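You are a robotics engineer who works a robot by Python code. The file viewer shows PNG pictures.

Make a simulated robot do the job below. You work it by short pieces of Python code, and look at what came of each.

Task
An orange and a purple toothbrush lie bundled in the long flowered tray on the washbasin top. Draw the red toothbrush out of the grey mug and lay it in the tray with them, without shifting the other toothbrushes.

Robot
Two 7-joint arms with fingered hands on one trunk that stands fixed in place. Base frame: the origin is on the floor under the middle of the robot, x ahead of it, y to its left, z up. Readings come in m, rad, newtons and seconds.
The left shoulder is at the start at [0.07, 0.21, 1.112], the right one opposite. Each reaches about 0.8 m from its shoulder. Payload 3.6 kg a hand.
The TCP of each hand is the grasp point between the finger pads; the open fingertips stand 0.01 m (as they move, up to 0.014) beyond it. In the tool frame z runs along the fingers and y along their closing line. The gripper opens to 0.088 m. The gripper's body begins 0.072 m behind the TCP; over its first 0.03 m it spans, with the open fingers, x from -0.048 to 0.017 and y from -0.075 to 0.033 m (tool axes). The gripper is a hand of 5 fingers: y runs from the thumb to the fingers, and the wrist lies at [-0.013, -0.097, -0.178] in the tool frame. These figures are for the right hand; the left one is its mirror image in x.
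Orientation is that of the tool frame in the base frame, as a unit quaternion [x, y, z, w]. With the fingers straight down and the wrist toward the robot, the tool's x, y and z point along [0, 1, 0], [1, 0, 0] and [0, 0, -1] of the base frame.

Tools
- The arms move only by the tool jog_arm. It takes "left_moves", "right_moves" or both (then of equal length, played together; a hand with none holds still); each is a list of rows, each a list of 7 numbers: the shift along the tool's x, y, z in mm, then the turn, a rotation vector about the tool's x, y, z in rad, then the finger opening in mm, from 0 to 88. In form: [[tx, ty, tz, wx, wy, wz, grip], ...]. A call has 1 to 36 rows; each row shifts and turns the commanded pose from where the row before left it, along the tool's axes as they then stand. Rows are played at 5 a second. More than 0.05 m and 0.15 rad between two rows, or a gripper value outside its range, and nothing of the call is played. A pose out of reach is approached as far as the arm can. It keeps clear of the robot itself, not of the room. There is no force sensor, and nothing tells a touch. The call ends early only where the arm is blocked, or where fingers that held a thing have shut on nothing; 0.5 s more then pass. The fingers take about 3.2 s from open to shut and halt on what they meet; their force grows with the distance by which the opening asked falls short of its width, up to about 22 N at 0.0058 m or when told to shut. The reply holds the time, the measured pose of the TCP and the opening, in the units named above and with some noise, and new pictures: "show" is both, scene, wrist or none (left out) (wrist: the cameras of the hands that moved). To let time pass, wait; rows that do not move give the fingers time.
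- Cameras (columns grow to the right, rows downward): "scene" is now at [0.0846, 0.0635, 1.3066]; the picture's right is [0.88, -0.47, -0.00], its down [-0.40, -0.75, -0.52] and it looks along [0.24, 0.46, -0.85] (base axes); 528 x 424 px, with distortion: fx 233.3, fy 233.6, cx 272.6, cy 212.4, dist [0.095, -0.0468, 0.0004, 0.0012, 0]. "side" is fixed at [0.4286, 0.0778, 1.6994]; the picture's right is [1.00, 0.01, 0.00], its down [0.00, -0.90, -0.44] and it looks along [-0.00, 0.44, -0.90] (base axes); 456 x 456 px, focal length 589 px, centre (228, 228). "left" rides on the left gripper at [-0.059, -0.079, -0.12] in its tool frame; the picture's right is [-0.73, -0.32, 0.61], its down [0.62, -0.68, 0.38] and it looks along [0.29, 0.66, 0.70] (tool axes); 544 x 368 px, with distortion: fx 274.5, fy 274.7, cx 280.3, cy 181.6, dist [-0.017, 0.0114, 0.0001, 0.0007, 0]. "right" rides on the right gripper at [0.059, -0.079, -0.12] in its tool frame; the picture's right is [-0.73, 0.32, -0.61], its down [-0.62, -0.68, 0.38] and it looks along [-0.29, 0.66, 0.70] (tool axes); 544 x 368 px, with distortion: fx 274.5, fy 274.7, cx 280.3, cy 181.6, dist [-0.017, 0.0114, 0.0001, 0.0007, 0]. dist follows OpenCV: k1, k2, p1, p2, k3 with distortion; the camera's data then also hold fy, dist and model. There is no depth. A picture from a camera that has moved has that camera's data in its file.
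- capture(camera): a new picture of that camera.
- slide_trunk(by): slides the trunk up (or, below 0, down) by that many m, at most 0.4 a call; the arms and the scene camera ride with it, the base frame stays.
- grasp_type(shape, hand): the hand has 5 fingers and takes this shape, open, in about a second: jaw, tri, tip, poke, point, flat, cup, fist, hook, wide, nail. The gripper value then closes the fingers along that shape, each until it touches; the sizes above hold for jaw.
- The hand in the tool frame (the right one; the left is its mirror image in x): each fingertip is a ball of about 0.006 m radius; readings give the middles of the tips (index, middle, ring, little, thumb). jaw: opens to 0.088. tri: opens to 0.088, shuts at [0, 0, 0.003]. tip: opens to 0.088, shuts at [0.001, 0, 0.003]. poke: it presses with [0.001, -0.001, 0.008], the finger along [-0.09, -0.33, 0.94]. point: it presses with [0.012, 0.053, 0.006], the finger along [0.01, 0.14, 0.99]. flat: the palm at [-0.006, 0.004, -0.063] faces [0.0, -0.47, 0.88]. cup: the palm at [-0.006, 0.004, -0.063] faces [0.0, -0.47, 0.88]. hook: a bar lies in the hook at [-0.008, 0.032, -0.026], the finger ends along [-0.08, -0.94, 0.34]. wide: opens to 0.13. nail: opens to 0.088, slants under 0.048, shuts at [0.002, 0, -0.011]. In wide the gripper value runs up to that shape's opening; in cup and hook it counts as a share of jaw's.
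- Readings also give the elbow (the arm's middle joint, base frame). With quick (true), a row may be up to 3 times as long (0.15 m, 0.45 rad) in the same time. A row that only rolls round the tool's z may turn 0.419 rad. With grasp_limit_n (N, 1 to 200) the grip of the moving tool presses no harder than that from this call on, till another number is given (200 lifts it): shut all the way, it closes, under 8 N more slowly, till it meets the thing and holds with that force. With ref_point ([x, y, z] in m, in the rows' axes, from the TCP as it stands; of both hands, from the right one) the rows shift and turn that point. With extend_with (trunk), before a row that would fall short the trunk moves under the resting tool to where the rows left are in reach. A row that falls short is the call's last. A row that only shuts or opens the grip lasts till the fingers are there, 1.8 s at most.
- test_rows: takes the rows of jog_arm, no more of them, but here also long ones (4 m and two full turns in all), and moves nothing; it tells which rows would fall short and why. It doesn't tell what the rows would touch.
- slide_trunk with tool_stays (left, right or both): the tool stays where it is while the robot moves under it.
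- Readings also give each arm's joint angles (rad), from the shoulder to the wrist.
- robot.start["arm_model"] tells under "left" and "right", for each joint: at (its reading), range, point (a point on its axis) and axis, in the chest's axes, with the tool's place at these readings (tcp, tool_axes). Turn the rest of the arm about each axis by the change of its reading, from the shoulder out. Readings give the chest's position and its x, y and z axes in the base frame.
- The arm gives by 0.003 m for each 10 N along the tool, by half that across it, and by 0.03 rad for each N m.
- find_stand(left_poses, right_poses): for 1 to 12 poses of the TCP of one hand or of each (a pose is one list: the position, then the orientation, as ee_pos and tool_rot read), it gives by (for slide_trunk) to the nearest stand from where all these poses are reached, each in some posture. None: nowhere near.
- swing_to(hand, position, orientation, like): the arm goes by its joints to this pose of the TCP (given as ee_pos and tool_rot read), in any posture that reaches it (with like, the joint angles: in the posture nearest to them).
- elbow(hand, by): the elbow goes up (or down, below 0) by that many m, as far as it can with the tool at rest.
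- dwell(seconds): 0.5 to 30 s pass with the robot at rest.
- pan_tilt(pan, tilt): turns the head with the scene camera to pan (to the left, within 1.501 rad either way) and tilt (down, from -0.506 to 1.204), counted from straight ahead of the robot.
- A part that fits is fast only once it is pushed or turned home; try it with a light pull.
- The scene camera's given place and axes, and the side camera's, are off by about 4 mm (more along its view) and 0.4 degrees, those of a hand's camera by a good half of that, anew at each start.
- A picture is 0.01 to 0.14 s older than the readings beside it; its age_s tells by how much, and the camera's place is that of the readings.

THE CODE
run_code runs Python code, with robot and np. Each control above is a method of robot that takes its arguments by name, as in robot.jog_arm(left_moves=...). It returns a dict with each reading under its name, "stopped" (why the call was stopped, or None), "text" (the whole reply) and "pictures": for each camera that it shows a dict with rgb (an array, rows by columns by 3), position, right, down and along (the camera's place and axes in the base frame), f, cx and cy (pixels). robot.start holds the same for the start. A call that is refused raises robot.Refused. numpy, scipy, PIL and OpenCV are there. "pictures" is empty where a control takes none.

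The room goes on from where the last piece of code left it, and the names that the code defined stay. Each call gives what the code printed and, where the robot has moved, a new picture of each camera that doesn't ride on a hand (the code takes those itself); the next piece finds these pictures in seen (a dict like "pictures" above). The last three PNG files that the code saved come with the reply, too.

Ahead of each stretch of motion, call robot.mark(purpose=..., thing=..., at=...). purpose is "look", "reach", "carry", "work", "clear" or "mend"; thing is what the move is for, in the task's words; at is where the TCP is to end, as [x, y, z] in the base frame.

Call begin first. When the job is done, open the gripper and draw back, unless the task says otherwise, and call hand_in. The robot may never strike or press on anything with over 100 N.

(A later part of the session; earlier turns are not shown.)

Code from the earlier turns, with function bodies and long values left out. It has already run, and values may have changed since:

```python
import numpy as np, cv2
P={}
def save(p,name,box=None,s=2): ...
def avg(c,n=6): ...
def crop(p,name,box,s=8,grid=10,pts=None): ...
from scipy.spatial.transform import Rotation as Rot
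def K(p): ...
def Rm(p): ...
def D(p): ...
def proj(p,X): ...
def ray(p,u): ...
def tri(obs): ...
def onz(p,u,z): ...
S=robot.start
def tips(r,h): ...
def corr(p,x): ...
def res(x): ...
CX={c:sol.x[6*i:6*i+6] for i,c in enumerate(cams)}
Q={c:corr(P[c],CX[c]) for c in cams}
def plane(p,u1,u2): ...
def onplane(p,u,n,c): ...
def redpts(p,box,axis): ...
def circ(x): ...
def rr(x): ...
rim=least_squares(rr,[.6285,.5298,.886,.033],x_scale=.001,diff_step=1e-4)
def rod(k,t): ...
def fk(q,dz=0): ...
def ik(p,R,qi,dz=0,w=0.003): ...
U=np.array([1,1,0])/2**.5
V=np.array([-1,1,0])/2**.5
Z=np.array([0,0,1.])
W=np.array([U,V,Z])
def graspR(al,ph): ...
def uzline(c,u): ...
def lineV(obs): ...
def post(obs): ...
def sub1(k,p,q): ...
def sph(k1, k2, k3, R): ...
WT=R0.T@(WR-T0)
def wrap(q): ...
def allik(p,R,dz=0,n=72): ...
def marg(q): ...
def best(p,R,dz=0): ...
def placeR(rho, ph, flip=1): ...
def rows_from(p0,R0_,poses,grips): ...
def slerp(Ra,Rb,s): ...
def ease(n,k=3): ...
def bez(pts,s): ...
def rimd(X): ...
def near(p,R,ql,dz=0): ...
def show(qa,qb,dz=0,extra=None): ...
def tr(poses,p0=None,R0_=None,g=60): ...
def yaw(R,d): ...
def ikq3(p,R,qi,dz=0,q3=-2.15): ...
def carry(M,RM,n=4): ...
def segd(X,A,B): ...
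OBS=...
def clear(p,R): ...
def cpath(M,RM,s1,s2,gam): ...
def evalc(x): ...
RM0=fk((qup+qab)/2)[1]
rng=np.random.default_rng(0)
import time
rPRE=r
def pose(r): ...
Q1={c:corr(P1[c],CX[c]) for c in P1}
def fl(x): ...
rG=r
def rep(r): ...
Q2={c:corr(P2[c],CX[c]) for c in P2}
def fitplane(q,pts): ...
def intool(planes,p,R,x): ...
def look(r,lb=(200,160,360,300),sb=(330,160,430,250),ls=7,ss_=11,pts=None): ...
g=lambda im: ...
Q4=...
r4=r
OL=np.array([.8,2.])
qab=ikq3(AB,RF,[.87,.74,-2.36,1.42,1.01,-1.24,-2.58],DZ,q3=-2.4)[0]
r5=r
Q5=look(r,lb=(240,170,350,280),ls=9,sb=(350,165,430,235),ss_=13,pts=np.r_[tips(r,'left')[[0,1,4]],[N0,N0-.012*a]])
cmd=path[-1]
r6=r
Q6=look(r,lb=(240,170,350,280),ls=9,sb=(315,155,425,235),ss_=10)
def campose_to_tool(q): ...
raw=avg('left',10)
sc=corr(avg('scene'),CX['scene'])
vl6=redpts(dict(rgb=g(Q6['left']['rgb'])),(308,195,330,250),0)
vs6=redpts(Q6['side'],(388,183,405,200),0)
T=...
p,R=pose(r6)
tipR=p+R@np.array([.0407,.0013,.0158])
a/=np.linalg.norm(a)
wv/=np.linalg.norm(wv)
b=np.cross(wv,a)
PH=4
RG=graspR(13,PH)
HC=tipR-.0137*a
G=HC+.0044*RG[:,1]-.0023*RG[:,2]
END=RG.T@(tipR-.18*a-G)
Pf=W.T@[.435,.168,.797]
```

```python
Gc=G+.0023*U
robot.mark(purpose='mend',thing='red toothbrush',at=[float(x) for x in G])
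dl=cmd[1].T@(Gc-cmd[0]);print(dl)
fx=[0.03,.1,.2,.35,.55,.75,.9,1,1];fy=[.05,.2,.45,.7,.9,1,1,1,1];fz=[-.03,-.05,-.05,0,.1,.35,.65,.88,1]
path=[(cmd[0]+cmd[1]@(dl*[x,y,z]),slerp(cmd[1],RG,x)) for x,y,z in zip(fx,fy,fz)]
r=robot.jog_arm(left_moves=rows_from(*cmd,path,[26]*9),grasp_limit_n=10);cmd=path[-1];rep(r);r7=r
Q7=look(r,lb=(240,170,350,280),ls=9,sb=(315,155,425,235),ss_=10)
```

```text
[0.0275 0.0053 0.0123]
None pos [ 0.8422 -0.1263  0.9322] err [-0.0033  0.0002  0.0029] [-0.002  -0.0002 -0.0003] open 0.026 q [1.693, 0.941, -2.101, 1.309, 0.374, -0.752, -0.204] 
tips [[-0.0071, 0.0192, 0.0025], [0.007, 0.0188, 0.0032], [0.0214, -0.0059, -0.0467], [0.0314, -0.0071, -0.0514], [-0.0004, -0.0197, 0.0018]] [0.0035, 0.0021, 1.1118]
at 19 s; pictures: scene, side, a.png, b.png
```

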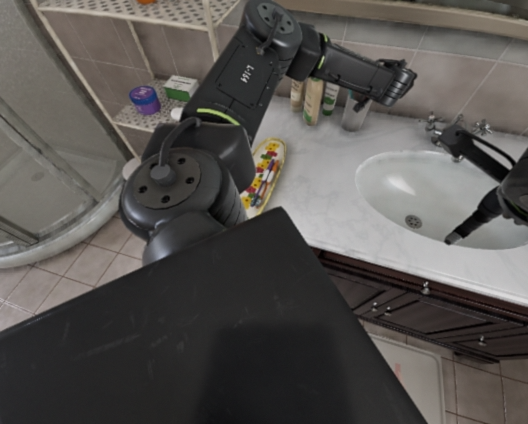

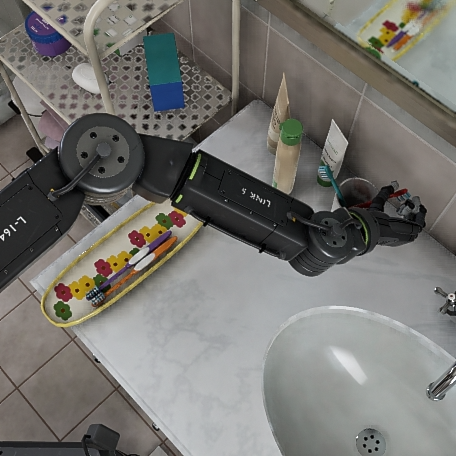

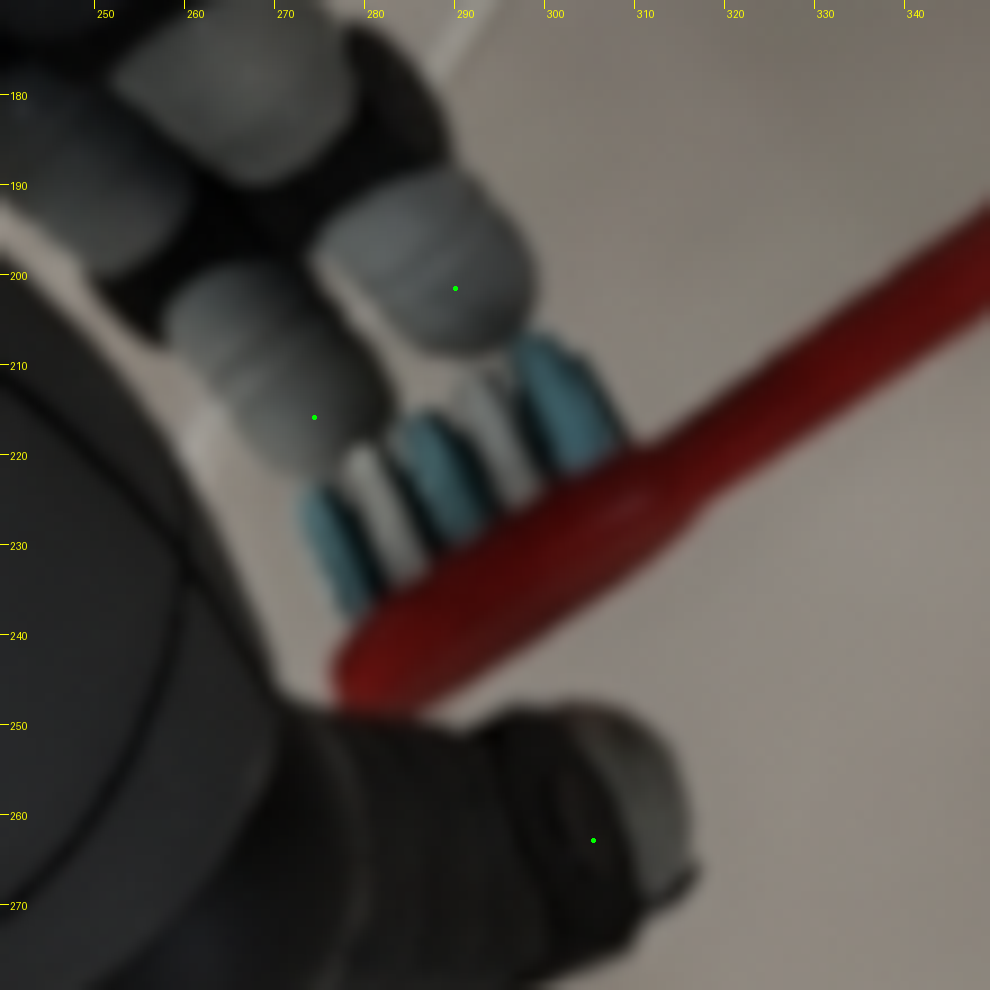

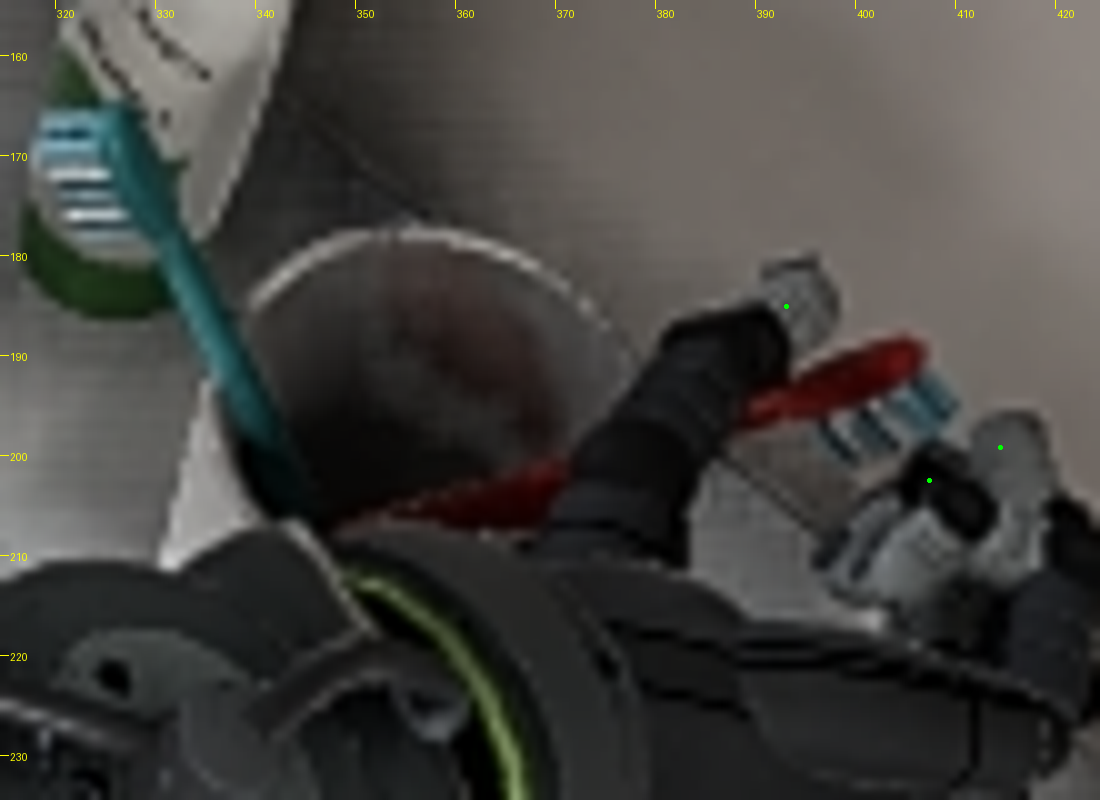

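```python
p,R=pose(r7)
for ol in [np.zeros(2),OL]:
  for os_ in [(0,0),(-1,.8)]:
    o=[(Q7['left'],np.array([277,247])+ol),(Q7['side'],np.array((407,189.3))+os_)]
    T,e=tri(o);T2,e2=tri([(Q7['left'],np.array([274,224.5])+ol),(Q7['side'],np.array((409,195.5))+os_)]);T3,e3=tri([(Q7['left'],np.array([300,208.5])+ol),(Q7['side'],np.array((399,200))+os_)])
    print(ol,os_,'tip',(R.T@(T-p)*1000).round(1),e,'bristle top',(R.T@(T2-p)*1000).round(1),'low',(R.T@(T3-p)*1000).round(1))
print(R.T@(tipR-p)*1000)
print('middle',R.T@(tri([(Q7['left'],(274.3,213.5)),(Q7['side'],(415,199))])[0]-p)*1000,'thumb',R.T@(tri([(Q7['left'],(305.5,260.5)),(Q7['side'],(394,184.8))])[0]-p)*1000)
```

```text
[0. 0.] (0, 0) tip [12.  -2.5  1.8] [array([1. , 1.3]), array([0.3, 0.6])] bristle top [ 7.1  8.8 -0.3] low [-12.3   7.5  -0.7]
[0. 0.] (-1, 0.8) tip [11.2 -3.2  0.2] [array([0.7, 1. ]), array([0.2, 0.4])] bristle top [ 6.3  8.  -1.9] low [-12.9   6.6  -2.5]
[0.8 2. ] (0, 0) tip [12.2 -3.1  1.9] [array([0.4, 0.5]), array([0.1, 0.2])] bristle top [ 7.3  8.1 -0.1] low [-12.    6.9  -0.6]
[0.8 2. ] (-1, 0.8) tip [11.4 -3.8  0.3] [array([0.1, 0.2]), array([0. , 0.1])] bristle top [ 6.5  7.4 -1.7] low [-12.7   6.   -2.4]
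[11.5244 -2.5717  2.5712]
middle [ 6.722  20.0905  4.0521] thumb [ -0.3992 -18.308    3.2723]
at 19 s; pictures: none, as the robot has not moved
```

```python
path=[(cmd[0]+RG@[-.0018,.0009,-.0016],RG)]
r=robot.jog_arm(left_moves=rows_from(*cmd,path,[22])+[[0,0,0,0,0,0,8]],grasp_limit_n=10);cmd=path[-1];rep(r);r8=r
Q8=look(r,lb=(240,150,400,280),ls=7,sb=(315,155,425,235),ss_=10)
```

```text
None pos [ 0.8424 -0.1259  0.9282] err [-0.0012  0.0011  0.0007] [-0.002  -0.0002 -0.0003] open 0.0128 q [1.688, 0.941, -2.1, 1.316, 0.363, -0.757, -0.195] 
tips [[-0.0069, 0.0112, 0.0021], [0.0079, 0.0111, 0.003], [0.0203, -0.0059, -0.0503], [0.0293, -0.0049, -0.0564], [0.0007, -0.0118, 0.0018]] [0.0034, 0.002, 1.1118]
at 21 s; pictures: scene, side, a.png, b.png
```

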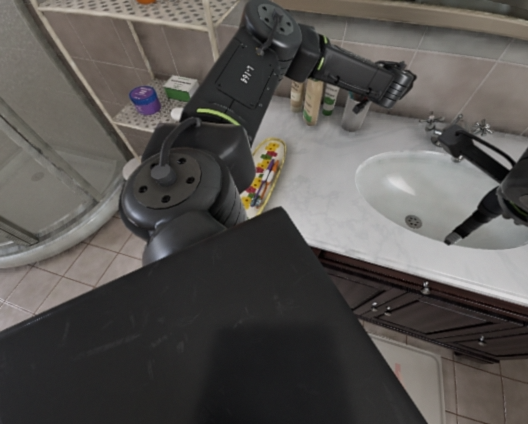

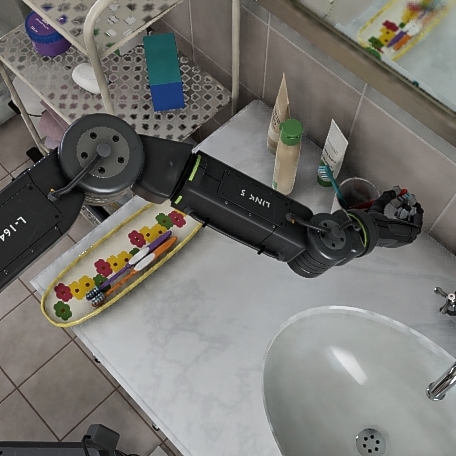

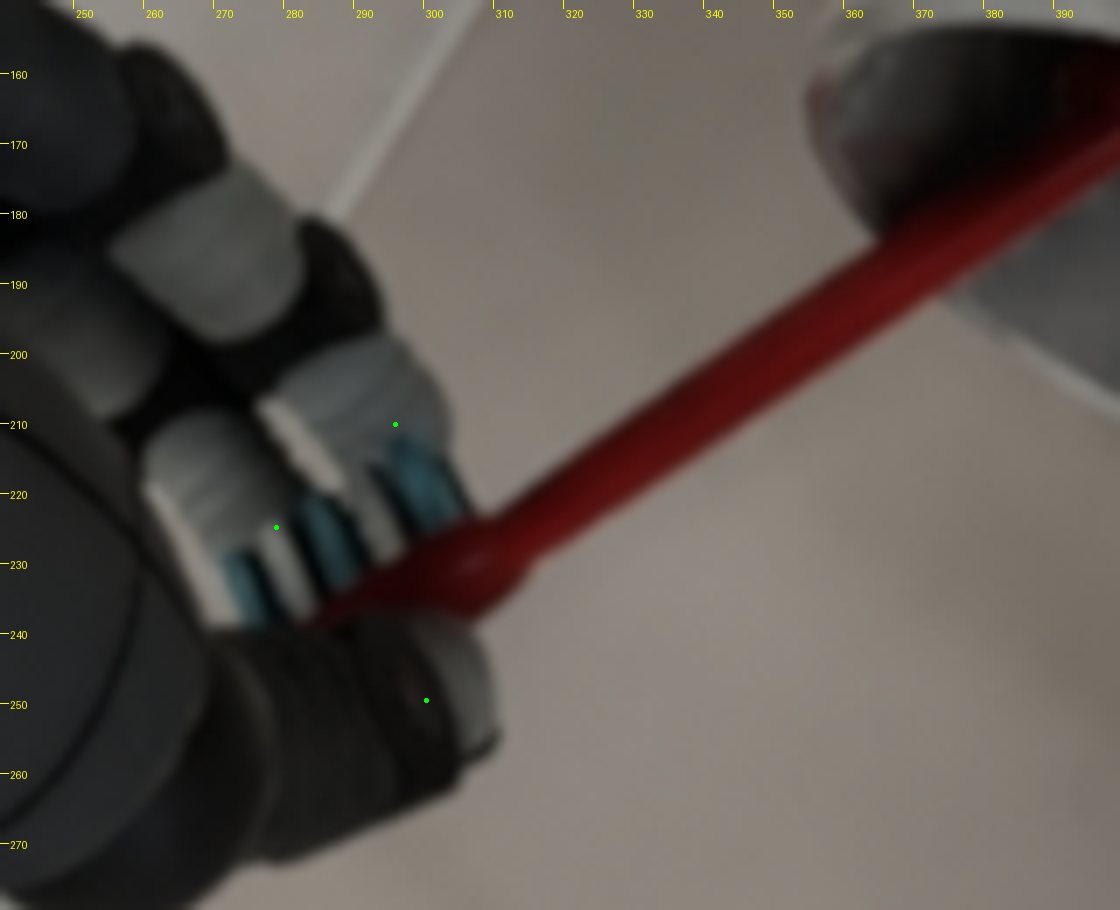

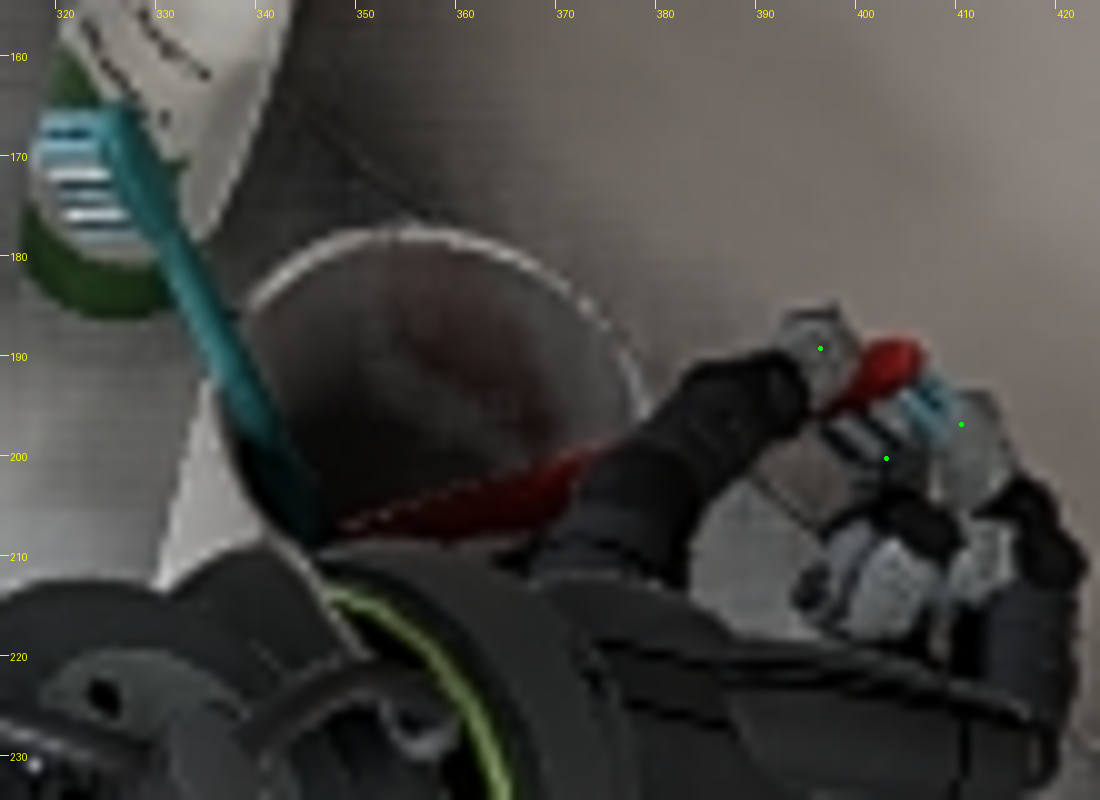

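```python
Q['l1']=Q1['left']
print('wall edge',[W@onplane(Q['l1'],u,U,.91*U) for u in [(177,290),(290,367.5)]])
print('front edge',lineV([('side',(255,0)),('side',(455,146)),('scene',(333,15)),('scene',(527,40)),('l1',(192,263)),('l1',(350,367.5))]))
print('top edge',lineV([('side',(296,0)),('side',(455,120)),('l1',(277,300)),('l1',(382,367.5))]))
from scipy.interpolate import PchipInterpolator
G0=cmd[0].copy();END=np.array([-.1665,-.0044,.0139])
kz=[0,.02,.066,.128]
fd=PchipInterpolator(kz,np.array([[0,0,0,0],[0,-.002,.02,2],[0,-.016,.066,5.5],[-.006,-.026,.128,8]]))
def drawpose(h):
    x=fd(h);return G0+W.T@x[:3],Rot.from_rotvec(-V*np.radians(x[3])).as_matrix()@RG
tealA=np.array([.796,-.018,.941]);tealB=np.array([.812,-.095,.786])
for h in np.linspace(0,.128,9):
    p_,R_=drawpose(h);p_=p_-.0015*U;E=W@(p_+R_@END);H=W@(p_+R_@[0,-.0044,.002]);X=E+(H-E)*(.8855-E[2])/(H[2]-E[2])
    print((W@p_).round(3),'end',E.round(3),'r at rim %.3f'%np.linalg.norm(X[:2]-(W@rim.x[:3])[:2]),'teal %.3f'%segd(E+np.outer(np.linspace(0,1,60),H-E),tealA,tealB).min())
UP,RU=drawpose(.128)
DZ=.275;RF=placeR(15,PH+2);AB=Pf+[0,0,.04]
qup=ikq3(UP,RU,r8['left_joint angles'],q3=-2.35)[0];qab=ikq3(AB,RF,qab,DZ,q3=-2.4)[0];print(qup,qab)
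RH=[(np.array(S['right_ee_pos'])+[.05,0,0],np.array(S['right_ee_pos'])+[.02,0,.07],.04),(np.array(S['right_ee_pos'])+[.02,0,.07],np.array([.306,.057,1.2]),.05),(P['right']['position'],P['right']['position']+[-.02,0,.02],.035)]
def cpath(M,RM,s1,s2,gam):
    A=[(UP+(M-UP)*s,slerp(RU,RM,s**gam)) for s in s1]
    c=M+(AB-M)*.75;c[2]=AB[2]+.6*(M[2]-AB[2])
    B=[(bez([M,c,AB],s),slerp(RM,RF,s)) for s in s2]
    return A,B
def evalc(x):
    M=W.T@x[:3];RM=Rot.from_rotvec(x[3:6]).as_matrix()@RM0
    A,B=cpath(M,RM,np.linspace(0,1,7)[1:],np.linspace(0,1,5)[1:],x[6])
    L=[(p,R,0) for p,R in A]+[(M,RM,DZ*.5),(M,RM,DZ)]+[(p,R,DZ) for p,R in B]
    q=qup;out=[]
    for p,R,dz in L:
        q,e=ikq3(p,R,q,dz,-2.4);X=p+np.array([[.013,-.097,-.178],[-.065,-.09,-.13]])@R.T-[0,0,dz]
        out.append(np.r_[q,e,clear(p,R),min((segd(X,A_,B_)-r_-.05).min() for A_,B_,r_ in RH)])
    o=np.array(out)
    tot=Rot.from_matrix(RU.T@RM).magnitude()+Rot.from_matrix(RF.T@RM).magnitude()
    ln=np.linalg.norm(M-UP)+np.linalg.norm(AB-M)
    c=tot+12*ln+20*np.clip(.16-marg(o[:-1,:7]),0,None).sum()+200*o[:,7].sum()+100*np.clip(.045-o[:,8:],0,None).sum()+10*np.clip(.7-o[:,3],0,None).sum()+50*max(0,.93-M[2])
    return c,o,tot,ln
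RM0=fk((qup+qab)/2)[1]
xb=np.array([.65,-.02,1.02,0,0,-.2,1.2]);cb=evalc(xb)[0]
t0=time.time();it=0
while time.time()-t0<40:
    x=xb+rng.normal(size=7)*np.array([.02,.02,.02,.1,.1,.1,.1])*rng.choice([.2,.5,1]);x[6]=np.clip(x[6],1,1.5);c=evalc(x)[0];it+=1
    if c<cb: cb,xb=c,x
c,o,tot,ln=evalc(xb);print(it,xb,c,tot,ln,np.linalg.norm(AB-UP),Rot.from_matrix(RU.T@RF).magnitude());print(o.round(2))
M=W.T@xb[:3];RM=Rot.from_rotvec(xb[3:6]).as_matrix()@RM0
A,B=cpath(M,RM,np.linspace(0,1,9)[1:],np.linspace(0,1,9)[1:],xb[6]);d=np.array([0,0,DZ])
print(tr([drawpose(h) for h in (.02,.066,.128)]+A+[(M-d,RM)]+[(p-d,R) for p,R in B]+[(Pf-d,RF),(Pf-d+[0,0,.04],RF)],*cmd,g=8))
```

```text
wall edge [array([ 0.91  , -0.216 ,  1.1085]), array([ 0.91  , -0.0534,  1.1095])]
front edge (array([0.8818, 1.0417]), array([ 0.0003, -0.0004, -0.0009,  0.001 , -0.0007,  0.0006]))
top edge (array([0.9162, 1.0476]), array([ 0.0041, -0.0041, -0.0003,  0.0002]))
[ 0.842 -0.127  0.928] end [ 0.811 -0.045  0.785] r at rim 0.030 teal 0.014
[ 0.842 -0.128  0.944] end [ 0.815 -0.047  0.8  ] r at rim 0.023 teal 0.015
[ 0.842 -0.132  0.96 ] end [ 0.818 -0.05   0.816] r at rim 0.018 teal 0.017
[ 0.842 -0.137  0.976] end [ 0.821 -0.056  0.831] r at rim 0.016 teal 0.018
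[ 0.842 -0.142  0.992] end [ 0.824 -0.061  0.847] r at rim 0.013 teal 0.019
[ 0.842 -0.146  1.008] end [ 0.826 -0.064  0.863] r at rim 0.010 teal 0.022
[ 0.84  -0.149  1.024] end [ 0.826 -0.067  0.878] r at rim 0.008 teal 0.028
[ 0.839 -0.151  1.04 ] end [ 0.826 -0.069  0.894] r at rim 0.010 teal 0.035
[ 0.836 -0.153  1.056] end [ 0.825 -0.071  0.91 ] r at rim 0.015 teal 0.041
[ 2.0426  0.8453 -2.35    1.3755  0.4816 -0.8266 -0.2111] [ 1.0027  0.8303 -2.4     1.6075  1.144  -1.3309 -2.6983]
1911 [ 0.5245 -0.0738  0.9316 -1.0228  0.2324  0.7088  1.0029] 11.179475485807323 3.6395876522997312 0.620578125140085 0.5593657979763319 3.099789002261666
[[ 2.2   0.96 -2.4   1.6   0.79 -0.82 -0.47  0.    0.04  0.2 ]
 [ 2.29  1.05 -2.4   1.73  1.12 -0.87 -0.76  0.    0.1   0.19]
 [ 2.35  1.12 -2.4   1.81  1.42 -0.95 -1.    0.    0.15  0.18]
 [ 2.38  1.17 -2.4   1.86  1.69 -1.06 -1.17  0.    0.19  0.17]
 [ 2.36  1.19 -2.4   1.89  1.91 -1.16 -1.31  0.    0.21  0.17]
 [ 2.31  1.2  -2.4   1.91  2.11 -1.25 -1.41  0.    0.24  0.17]
 [ 1.92  1.13 -2.4   1.83  1.98 -0.92 -1.49  0.    0.24  0.2 ]
 [ 1.52  0.92 -2.4   1.55  2.11 -0.62 -1.71  0.    0.24  0.24]
 [ 1.44  0.98 -2.4   1.57  2.   -0.88 -2.1   0.    0.13  0.27]
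 [ 1.33  0.97 -2.4   1.59  1.77 -1.06 -2.36  0.    0.06  0.29]
 [ 1.18  0.91 -2.4   1.61  1.47 -1.2  -2.54  0.    0.05  0.31]
 [ 1.    0.83 -2.4   1.61  1.14 -1.33 -2.7   0.    0.09  0.35]]
every row is in reach
at 21 s; pictures: scene, side
```

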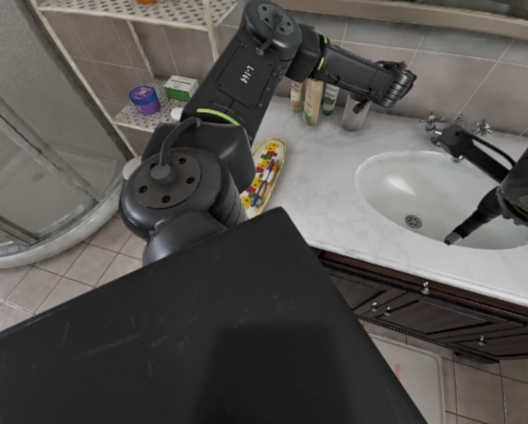

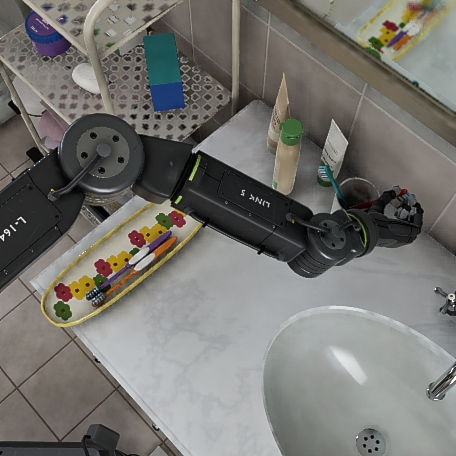

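```python
robot.mark(purpose='carry',thing='red toothbrush',at=[float(x) for x in Pf])
path=[drawpose(.128*s) for s in ease(14,3)]
r=robot.jog_arm(left_moves=rows_from(*cmd,path,[8]*len(path)));cmd=path[-1];rep(r);r9=r
Q9=look(r,lb=(0,0,544,368),ls=2,sb=(305,100,456,250),ss_=7)
```

```text
None pos [ 0.8348 -0.1532  1.0568] err [-0.0029 -0.0002  0.0013] [-0.0018  0.0001 -0.0039] open 0.0128 q [1.892, 0.929, -2.065, 1.393, 0.429, -0.892, -0.37] 
tips [[-0.0069, 0.0109, 0.0027], [0.0079, 0.0111, 0.003], [0.0209, -0.004, -0.0548], [0.0309, -0.005, -0.059], [0.0007, -0.0118, 0.0018]] [0.0035, 0.0019, 1.1115]
at 24 s; pictures: scene, side, a.png, b.png
```

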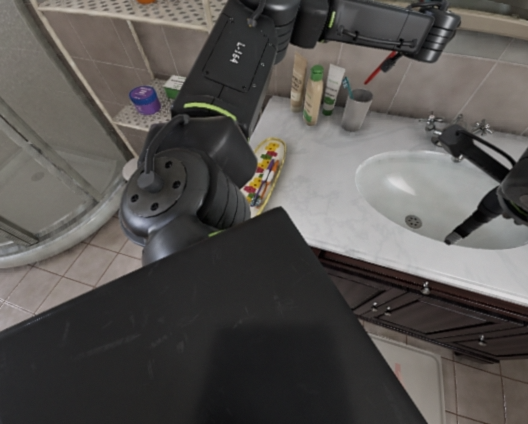

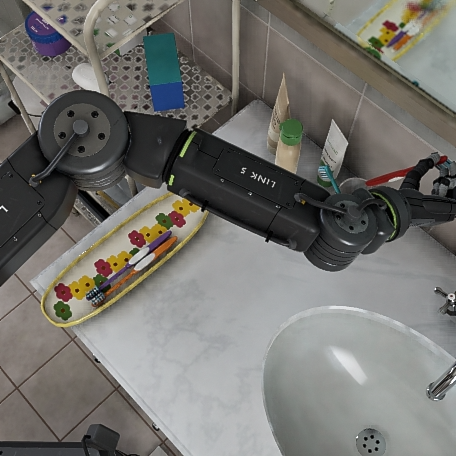

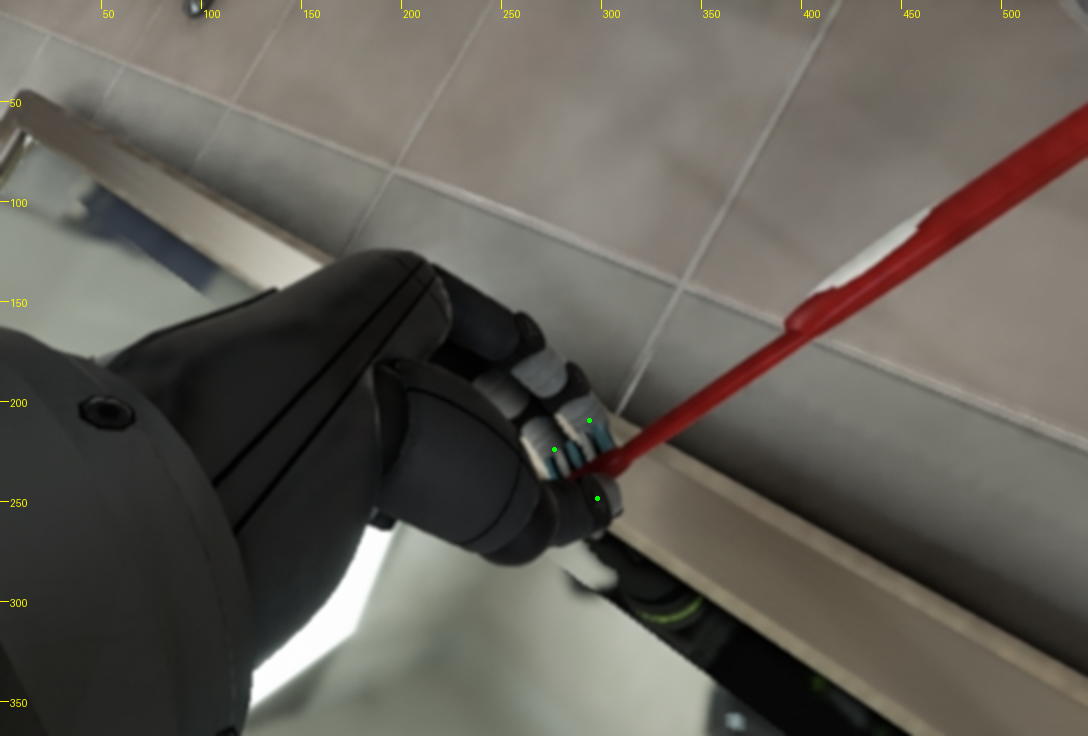

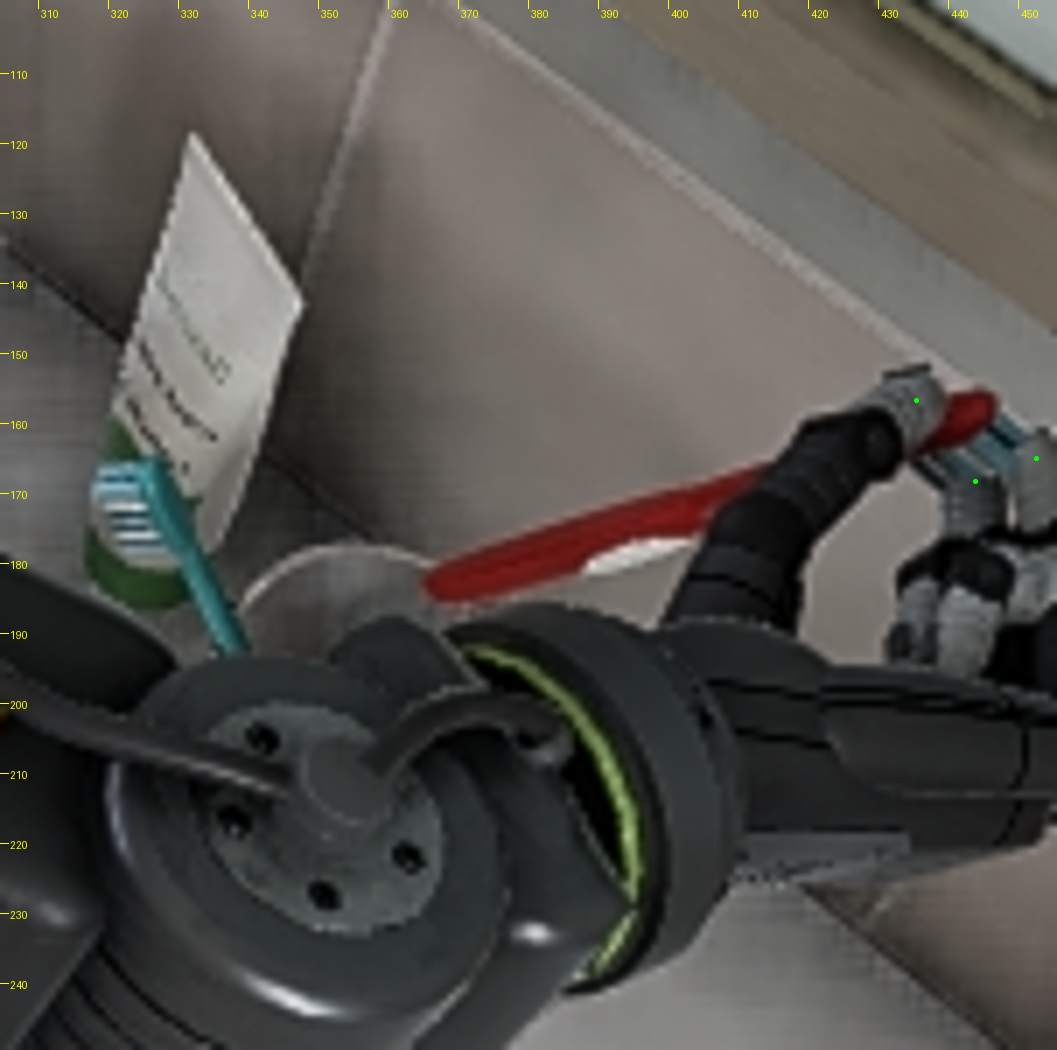

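```python
p,R=pose(r9);sc=corr(avg('scene'),CX['scene'])
vl9=redpts(dict(rgb=g(Q9['left']['rgb'])),(320,150,385,240),0);vh9=redpts(dict(rgb=g(Q9['left']['rgb'])),(490,40,540,125),0)
pl9=fitplane(Q9['left'],np.r_[vl9,vh9]+OL)
crop(sc,'a.png',(340,40,410,110),12)
print(proj(sc,p+R@END),proj(Q9['side'],p+R@END))
T=p+R@np.array([.0137,-.0044,.002]);d_=ray(Q9['side'],(365.5,182.9));c_=Q9['side']['position']
ts=np.linspace(.85,1.05,2001);X=c_+np.outer(ts,d_);E=X[np.abs(np.linalg.norm(X-T,axis=1)-.179).argmin()]
print('end',R.T@(E-p),W@E,'off hand plane',pl9[0]@(E-pl9[1]),proj(sc,E))
END=R.T@(E-p)
ax=np.array([.0137,-.0044,.002])-END;ax/=np.linalg.norm(ax);print(ax,np.degrees(np.arcsin(ax[1:])))
def placeR2(rho,tilt,yw):
    # brush head direction in the room: -U, handle end down by tilt, handle end toward -V by yw
    t_,y_,r_=np.radians([tilt,yw,rho]);A_=(-U*np.cos(y_)+V*np.sin(y_))*np.cos(t_)+Z*np.sin(t_)
    Y=V*np.cos(r_)+Z*np.sin(r_);Y=Y-A_*(A_@Y);Y/=np.linalg.norm(Y)
    yt=np.array([0,1.,0]);yt=yt-ax*(ax@yt);yt/=np.linalg.norm(yt)
    return np.c_[A_,Y,np.cross(A_,Y)]@np.c_[ax,yt,np.cross(ax,yt)].T
Pf=W.T@[.457,.165,.798];RF=placeR2(12,1,3);AB=Pf+[0,0,.035]
qab=ikq3(AB,RF,qab,DZ,q3=-2.4)[0];print(qab,W@(Pf+RF@END))
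OBS[3]=(OBS[3][0],OBS[3][1],.025)
cb=evalc(xb)[0];t0=time.time()
while time.time()-t0<25:
    x=xb+rng.normal(size=7)*np.array([.02,.02,.02,.1,.1,.1,.1])*rng.choice([.2,.5,1]);x[6]=np.clip(x[6],1.1,1.5);x[2]=max(x[2],.95);c=evalc(x)[0]
    if c<cb or xb[2]<.95: cb,xb=c,x
c,o,tot,ln=evalc(xb);print(xb,c,tot,ln);print(o.round(2))
M=W.T@xb[:3];RM=Rot.from_rotvec(xb[3:6]).as_matrix()@RM0
A,B=cpath(M,RM,np.linspace(0,1,13)[1:],np.linspace(0,1,13)[1:],xb[6]);d=np.array([0,0,DZ])
print(tr(A+[(M-d,RM)]+[(p-d,R) for p,R in B]+[(Pf-d,RF),(Pf-d+[0,0,.04],RF)],*cmd,g=8))
for p_,R_ in A+B: print((W@p_).round(2),'end',(W@(p_+R_@END)).round(2),'cam',(W@(p_+R_@[-.065,-.09,-.13])).round(2),'wr',(W@(p_+R_@WT)).round(2),'%.3f'%clear(p_,R_))
print(Rot.from_matrix(RU.T@RM).magnitude(),Rot.from_matrix(RF.T@RM).magnitude())
```

```text
[[363.4529  85.227 ]] [[362.5504 186.1416]]
end [-0.1644 -0.0033  0.0205] [ 0.8304 -0.0714  0.9128] off hand plane 0.0017229193281163096 [[363.8351  83.3604]]
[ 0.9947 -0.0064 -0.1031] [-0.3644 -5.9155]
[ 1.0208  0.8636 -2.4     1.5877  1.0911 -1.2784 -2.787 ] [0.6221 0.1528 0.7909]
[ 0.48   -0.086   0.9548 -0.9912  0.2613  0.7939  1.1   ] 11.786471583777242 3.747315604751395 0.6574501468923676
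[[ 2.2   0.95 -2.4   1.63  0.73 -0.87 -0.4   0.    0.04  0.19]
 [ 2.31  1.04 -2.4   1.8   1.05 -0.94 -0.64  0.    0.12  0.17]
 [ 2.39  1.09 -2.4   1.89  1.37 -1.02 -0.84  0.    0.17  0.15]
 [ 2.43  1.12 -2.4   1.95  1.66 -1.11 -0.99  0.    0.22  0.14]
 [ 2.43  1.13 -2.4   1.98  1.93 -1.19 -1.11  0.    0.25  0.13]
 [ 2.37  1.12 -2.4   2.    2.17 -1.25 -1.21  0.    0.27  0.12]
 [ 1.98  1.09 -2.4   1.96  1.96 -0.95 -1.26  0.    0.27  0.15]
 [ 1.58  0.91 -2.4   1.71  1.95 -0.65 -1.39  0.    0.27  0.19]
 [ 1.49  0.97 -2.4   1.66  1.95 -0.91 -1.94  0.    0.14  0.24]
 [ 1.36  0.96 -2.4   1.63  1.75 -1.1  -2.31  0.    0.06  0.27]
 [ 1.2   0.92 -2.4   1.62  1.45 -1.2  -2.57  0.    0.04  0.31]
 [ 1.02  0.86 -2.4   1.59  1.09 -1.28 -2.79  0.    0.09  0.35]]
every row is in reach
[ 0.81 -0.15  1.05] end [ 0.79 -0.06  0.91] cam [ 0.65 -0.08  1.05] wr [ 0.62 -0.12  1.12] 0.016
[ 0.78 -0.14  1.04] end [ 0.75 -0.05  0.9 ] cam [ 0.62 -0.07  1.06] wr [ 0.6  -0.11  1.13] 0.045
[ 0.75 -0.14  1.03] end [ 0.71 -0.04  0.9 ] cam [ 0.6  -0.06  1.07] wr [ 0.58 -0.1   1.14] 0.082
[ 0.72 -0.13  1.02] end [ 0.67 -0.03  0.9 ] cam [ 0.58 -0.05  1.08] wr [ 0.57 -0.1   1.15] 0.117
[ 0.69 -0.13  1.01] end [ 0.63 -0.02  0.9 ] cam [ 0.56 -0.04  1.09] wr [ 0.56 -0.09  1.16] 0.147
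[ 0.66 -0.12  1.01] end [ 0.59 -0.    0.9 ] cam [ 0.55 -0.03  1.1 ] wr [ 0.55 -0.08  1.17] 0.174
[ 0.63 -0.11  1.  ] end [0.56 0.01 0.91] cam [ 0.53 -0.02  1.11] wr [ 0.54 -0.08  1.18] 0.199
[ 0.6  -0.11  0.99] end [0.52 0.02 0.91] cam [ 0.52 -0.02  1.11] wr [ 0.54 -0.08  1.18] 0.220
[ 0.57 -0.1   0.98] end [0.49 0.03 0.92] cam [ 0.51 -0.01  1.11] wr [ 0.53 -0.08  1.18] 0.238
[ 0.54 -0.1   0.97] end [0.46 0.04 0.93] cam [ 0.51 -0.01  1.11] wr [ 0.53 -0.08  1.17] 0.248
[ 0.51 -0.09  0.96] end [0.43 0.05 0.93] cam [ 0.5  -0.01  1.11] wr [ 0.53 -0.08  1.16] 0.257
[ 0.48 -0.09  0.95] end [0.41 0.06 0.94] cam [ 0.49 -0.01  1.11] wr [ 0.52 -0.08  1.15] 0.267
[ 0.48 -0.06  0.95] end [0.43 0.1  0.94] cam [0.51 0.01 1.1 ] wr [ 0.53 -0.07  1.14] 0.221
[ 0.47 -0.03  0.94] end [0.46 0.14 0.94] cam [0.52 0.03 1.09] wr [ 0.53 -0.05  1.13] 0.180
[0.47 0.   0.93] end [0.48 0.17 0.93] cam [0.53 0.04 1.08] wr [ 0.53 -0.04  1.12] 0.142
[0.47 0.03 0.92] end [0.51 0.19 0.93] cam [0.54 0.05 1.07] wr [ 0.53 -0.03  1.11] 0.108
[0.47 0.05 0.91] end [0.53 0.2  0.92] cam [0.55 0.06 1.06] wr [ 0.52 -0.02  1.09] 0.080
[0.47 0.07 0.9 ] end [0.56 0.21 0.91] cam [0.55 0.06 1.05] wr [ 0.51 -0.02  1.08] 0.057
[0.46 0.09 0.89] end [0.58 0.21 0.9 ] cam [0.55 0.06 1.03] wr [ 0.5  -0.01  1.06] 0.043
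[0.46 0.11 0.88] end [0.6  0.21 0.89] cam [0.55 0.06 1.02] wr [ 0.49 -0.    1.05] 0.039
[0.46 0.13 0.87] end [0.61 0.2  0.88] cam [0.54 0.05 1.  ] wr [0.47 0.01 1.03] 0.045
[0.46 0.14 0.86] end [0.62 0.19 0.86] cam [0.53 0.05 0.98] wr [0.46 0.01 1.02] 0.057
[0.46 0.15 0.85] end [0.62 0.17 0.84] cam [0.52 0.05 0.96] wr [0.44 0.02 1.  ] 0.072
[0.46 0.16 0.83] end [0.62 0.15 0.83] cam [0.5  0.05 0.95] wr [0.42 0.04 0.99] 0.089
1.5770253090525101 2.170290295698885
at 24 s; pictures: scene, side, a.png
```

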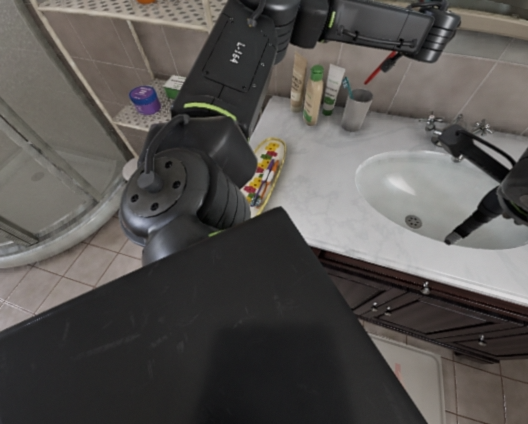

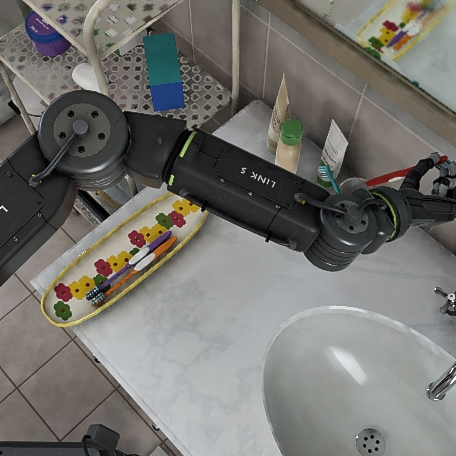

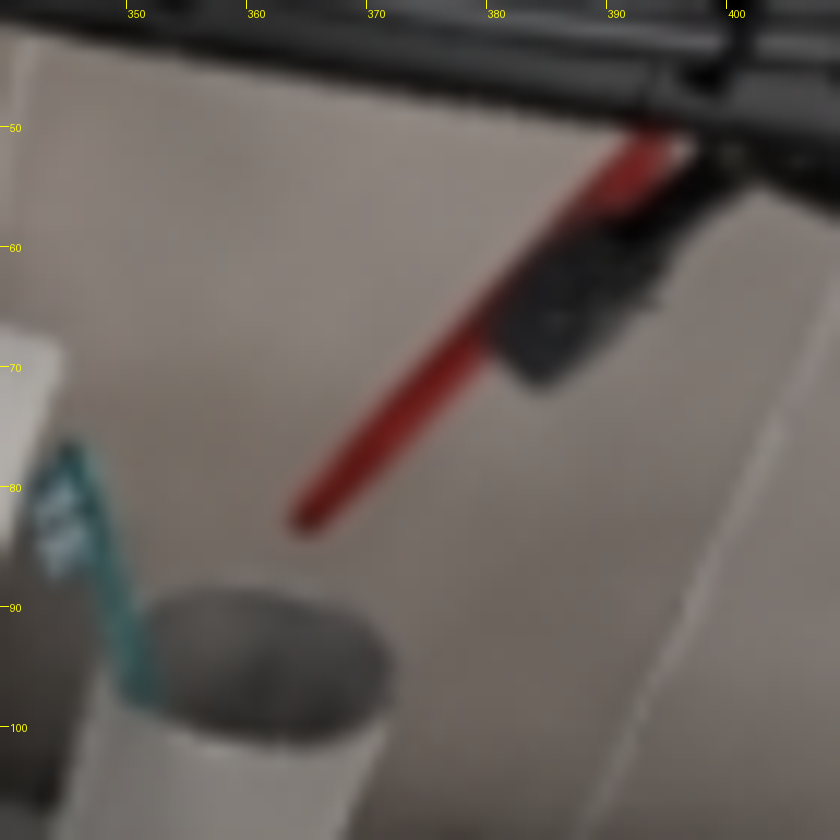

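```python
cA=UP+W.T@[-.16,-.02,.02]
A=[(bez([UP,cA,M],s),slerp(RU,RM,s**1.25)) for s in ease(19,3)]
print([round(clear(*x),3) for x in A[:8]],[(W@(x[0]+x[1]@END)).round(3) for x in A[:7]])
rows=rows_from(*cmd,A,[8]*len(A));print(np.linalg.norm(np.array(rows)[:,3:6],axis=1).max())
t=tr(A+[(M-d,RM)]+[(p-d,R) for p,R in B]+[(Pf-d,RF)],*cmd,g=8);print(t);assert t.startswith('every')
r=robot.jog_arm(left_moves=rows);cmd=A[-1];rep(r)
assert r['stopped'] is None and r['left_opening']>.0105
r=robot.slide_trunk(by=DZ,tool_stays='left');print(r['text']);rep(r);r10=r
Q10=look(r,lb=(0,0,544,368),ls=2,sb=(30,180,300,400),ss_=4)
```

```text
[np.float64(0.015), np.float64(0.016), np.float64(0.024), np.float64(0.042), np.float64(0.065), np.float64(0.091), np.float64(0.118), np.float64(0.144)] [array([ 0.827, -0.071,  0.912]), array([ 0.814, -0.071,  0.914]), array([ 0.794, -0.071,  0.917]), array([ 0.767, -0.068,  0.92 ]), array([ 0.738, -0.065,  0.922]), array([ 0.709, -0.06 ,  0.925]), array([ 0.68 , -0.054,  0.928])]
0.11915530709956383
every row is in reach
None pos [ 0.4763 -0.0858  0.955 ] err [-0.0037  0.0001  0.0002] [-0.0008 -0.0001 -0.001 ] open 0.0129 q [2.084, 1.211, -2.028, 2.012, 2.063, -1.382, -1.124] 
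tips [[-0.0069, 0.0109, 0.0027], [0.0079, 0.0111, 0.003], [0.0209, -0.004, -0.0548], [0.0309, -0.005, -0.059], [-0.0001, -0.0133, 0.0016]] [0.0031, 0.0024, 1.1115]
t: 33.2
left_ee_pos: [0.3983, 0.2768, 0.9538]
left_tool_rot: [0.979, -0.137, 0.009, -0.147]
left_opening: 0.012
left_shape: tri
left_fingertips: [[-0.0069, 0.0109, 0.0027], [0.0065, 0.0105, 0.0025], [0.0209, -0.004, -0.0548], [0.0309, -0.005, -0.059], [-0.0001, -0.0133, 0.0016]]
left_joint angles: [1.487, 0.969, -2.25, 1.721, 1.838, -0.723, -1.332]
left_elbow: [0.2595, 0.4513, 1.3514]
right_ee_pos: [0.4065, 0.0713, 1.2955]
right_tool_rot: [0.708, 0.706, -0.001, 0.001]
right_opening: 0.0876
right_shape: jaw
right_fingertips: [[0.0043, 0.0487, 0.0019], [-0.0088, 0.0505, 0.0032], [-0.0229, 0.05, 0.0005], [-0.0363, 0.0481, -0.0158], [-0.0005, -0.0505, 0.001]]
right_joint angles: [2.279, 0.108, -1.855, 2.023, -1.639, 1.295, -1.225]
right_elbow: [0.3096, -0.2146, 1.5779]
trunk travel left (down, up): [-0.923, 0.017]
chest position: [0.0032, 0.0011, 1.3877]
chest axes: [[1.0, 0.0, -0.0026], [0.0, 1.0, -0.0014], [0.0026, 0.0014, 1.0]]
head pan, tilt: [1.084, 1.019]
None pos [ 0.4774 -0.0859  0.9538] err [-0.0027  0.0001 -0.001 ] [-0.0008 -0.0001 -0.001 ] open 0.012 q [1.487, 0.969, -2.25, 1.721, 1.838, -0.723, -1.332] 
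tips [[-0.0069, 0.0109, 0.0027], [0.0065, 0.0105, 0.0025], [0.0209, -0.004, -0.0548], [0.0309, -0.005, -0.059], [-0.0001, -0.0133, 0.0016]] [0.0032, 0.0011, 1.3877]
at 33 s; pictures: scene, side, a.png, b.png
```

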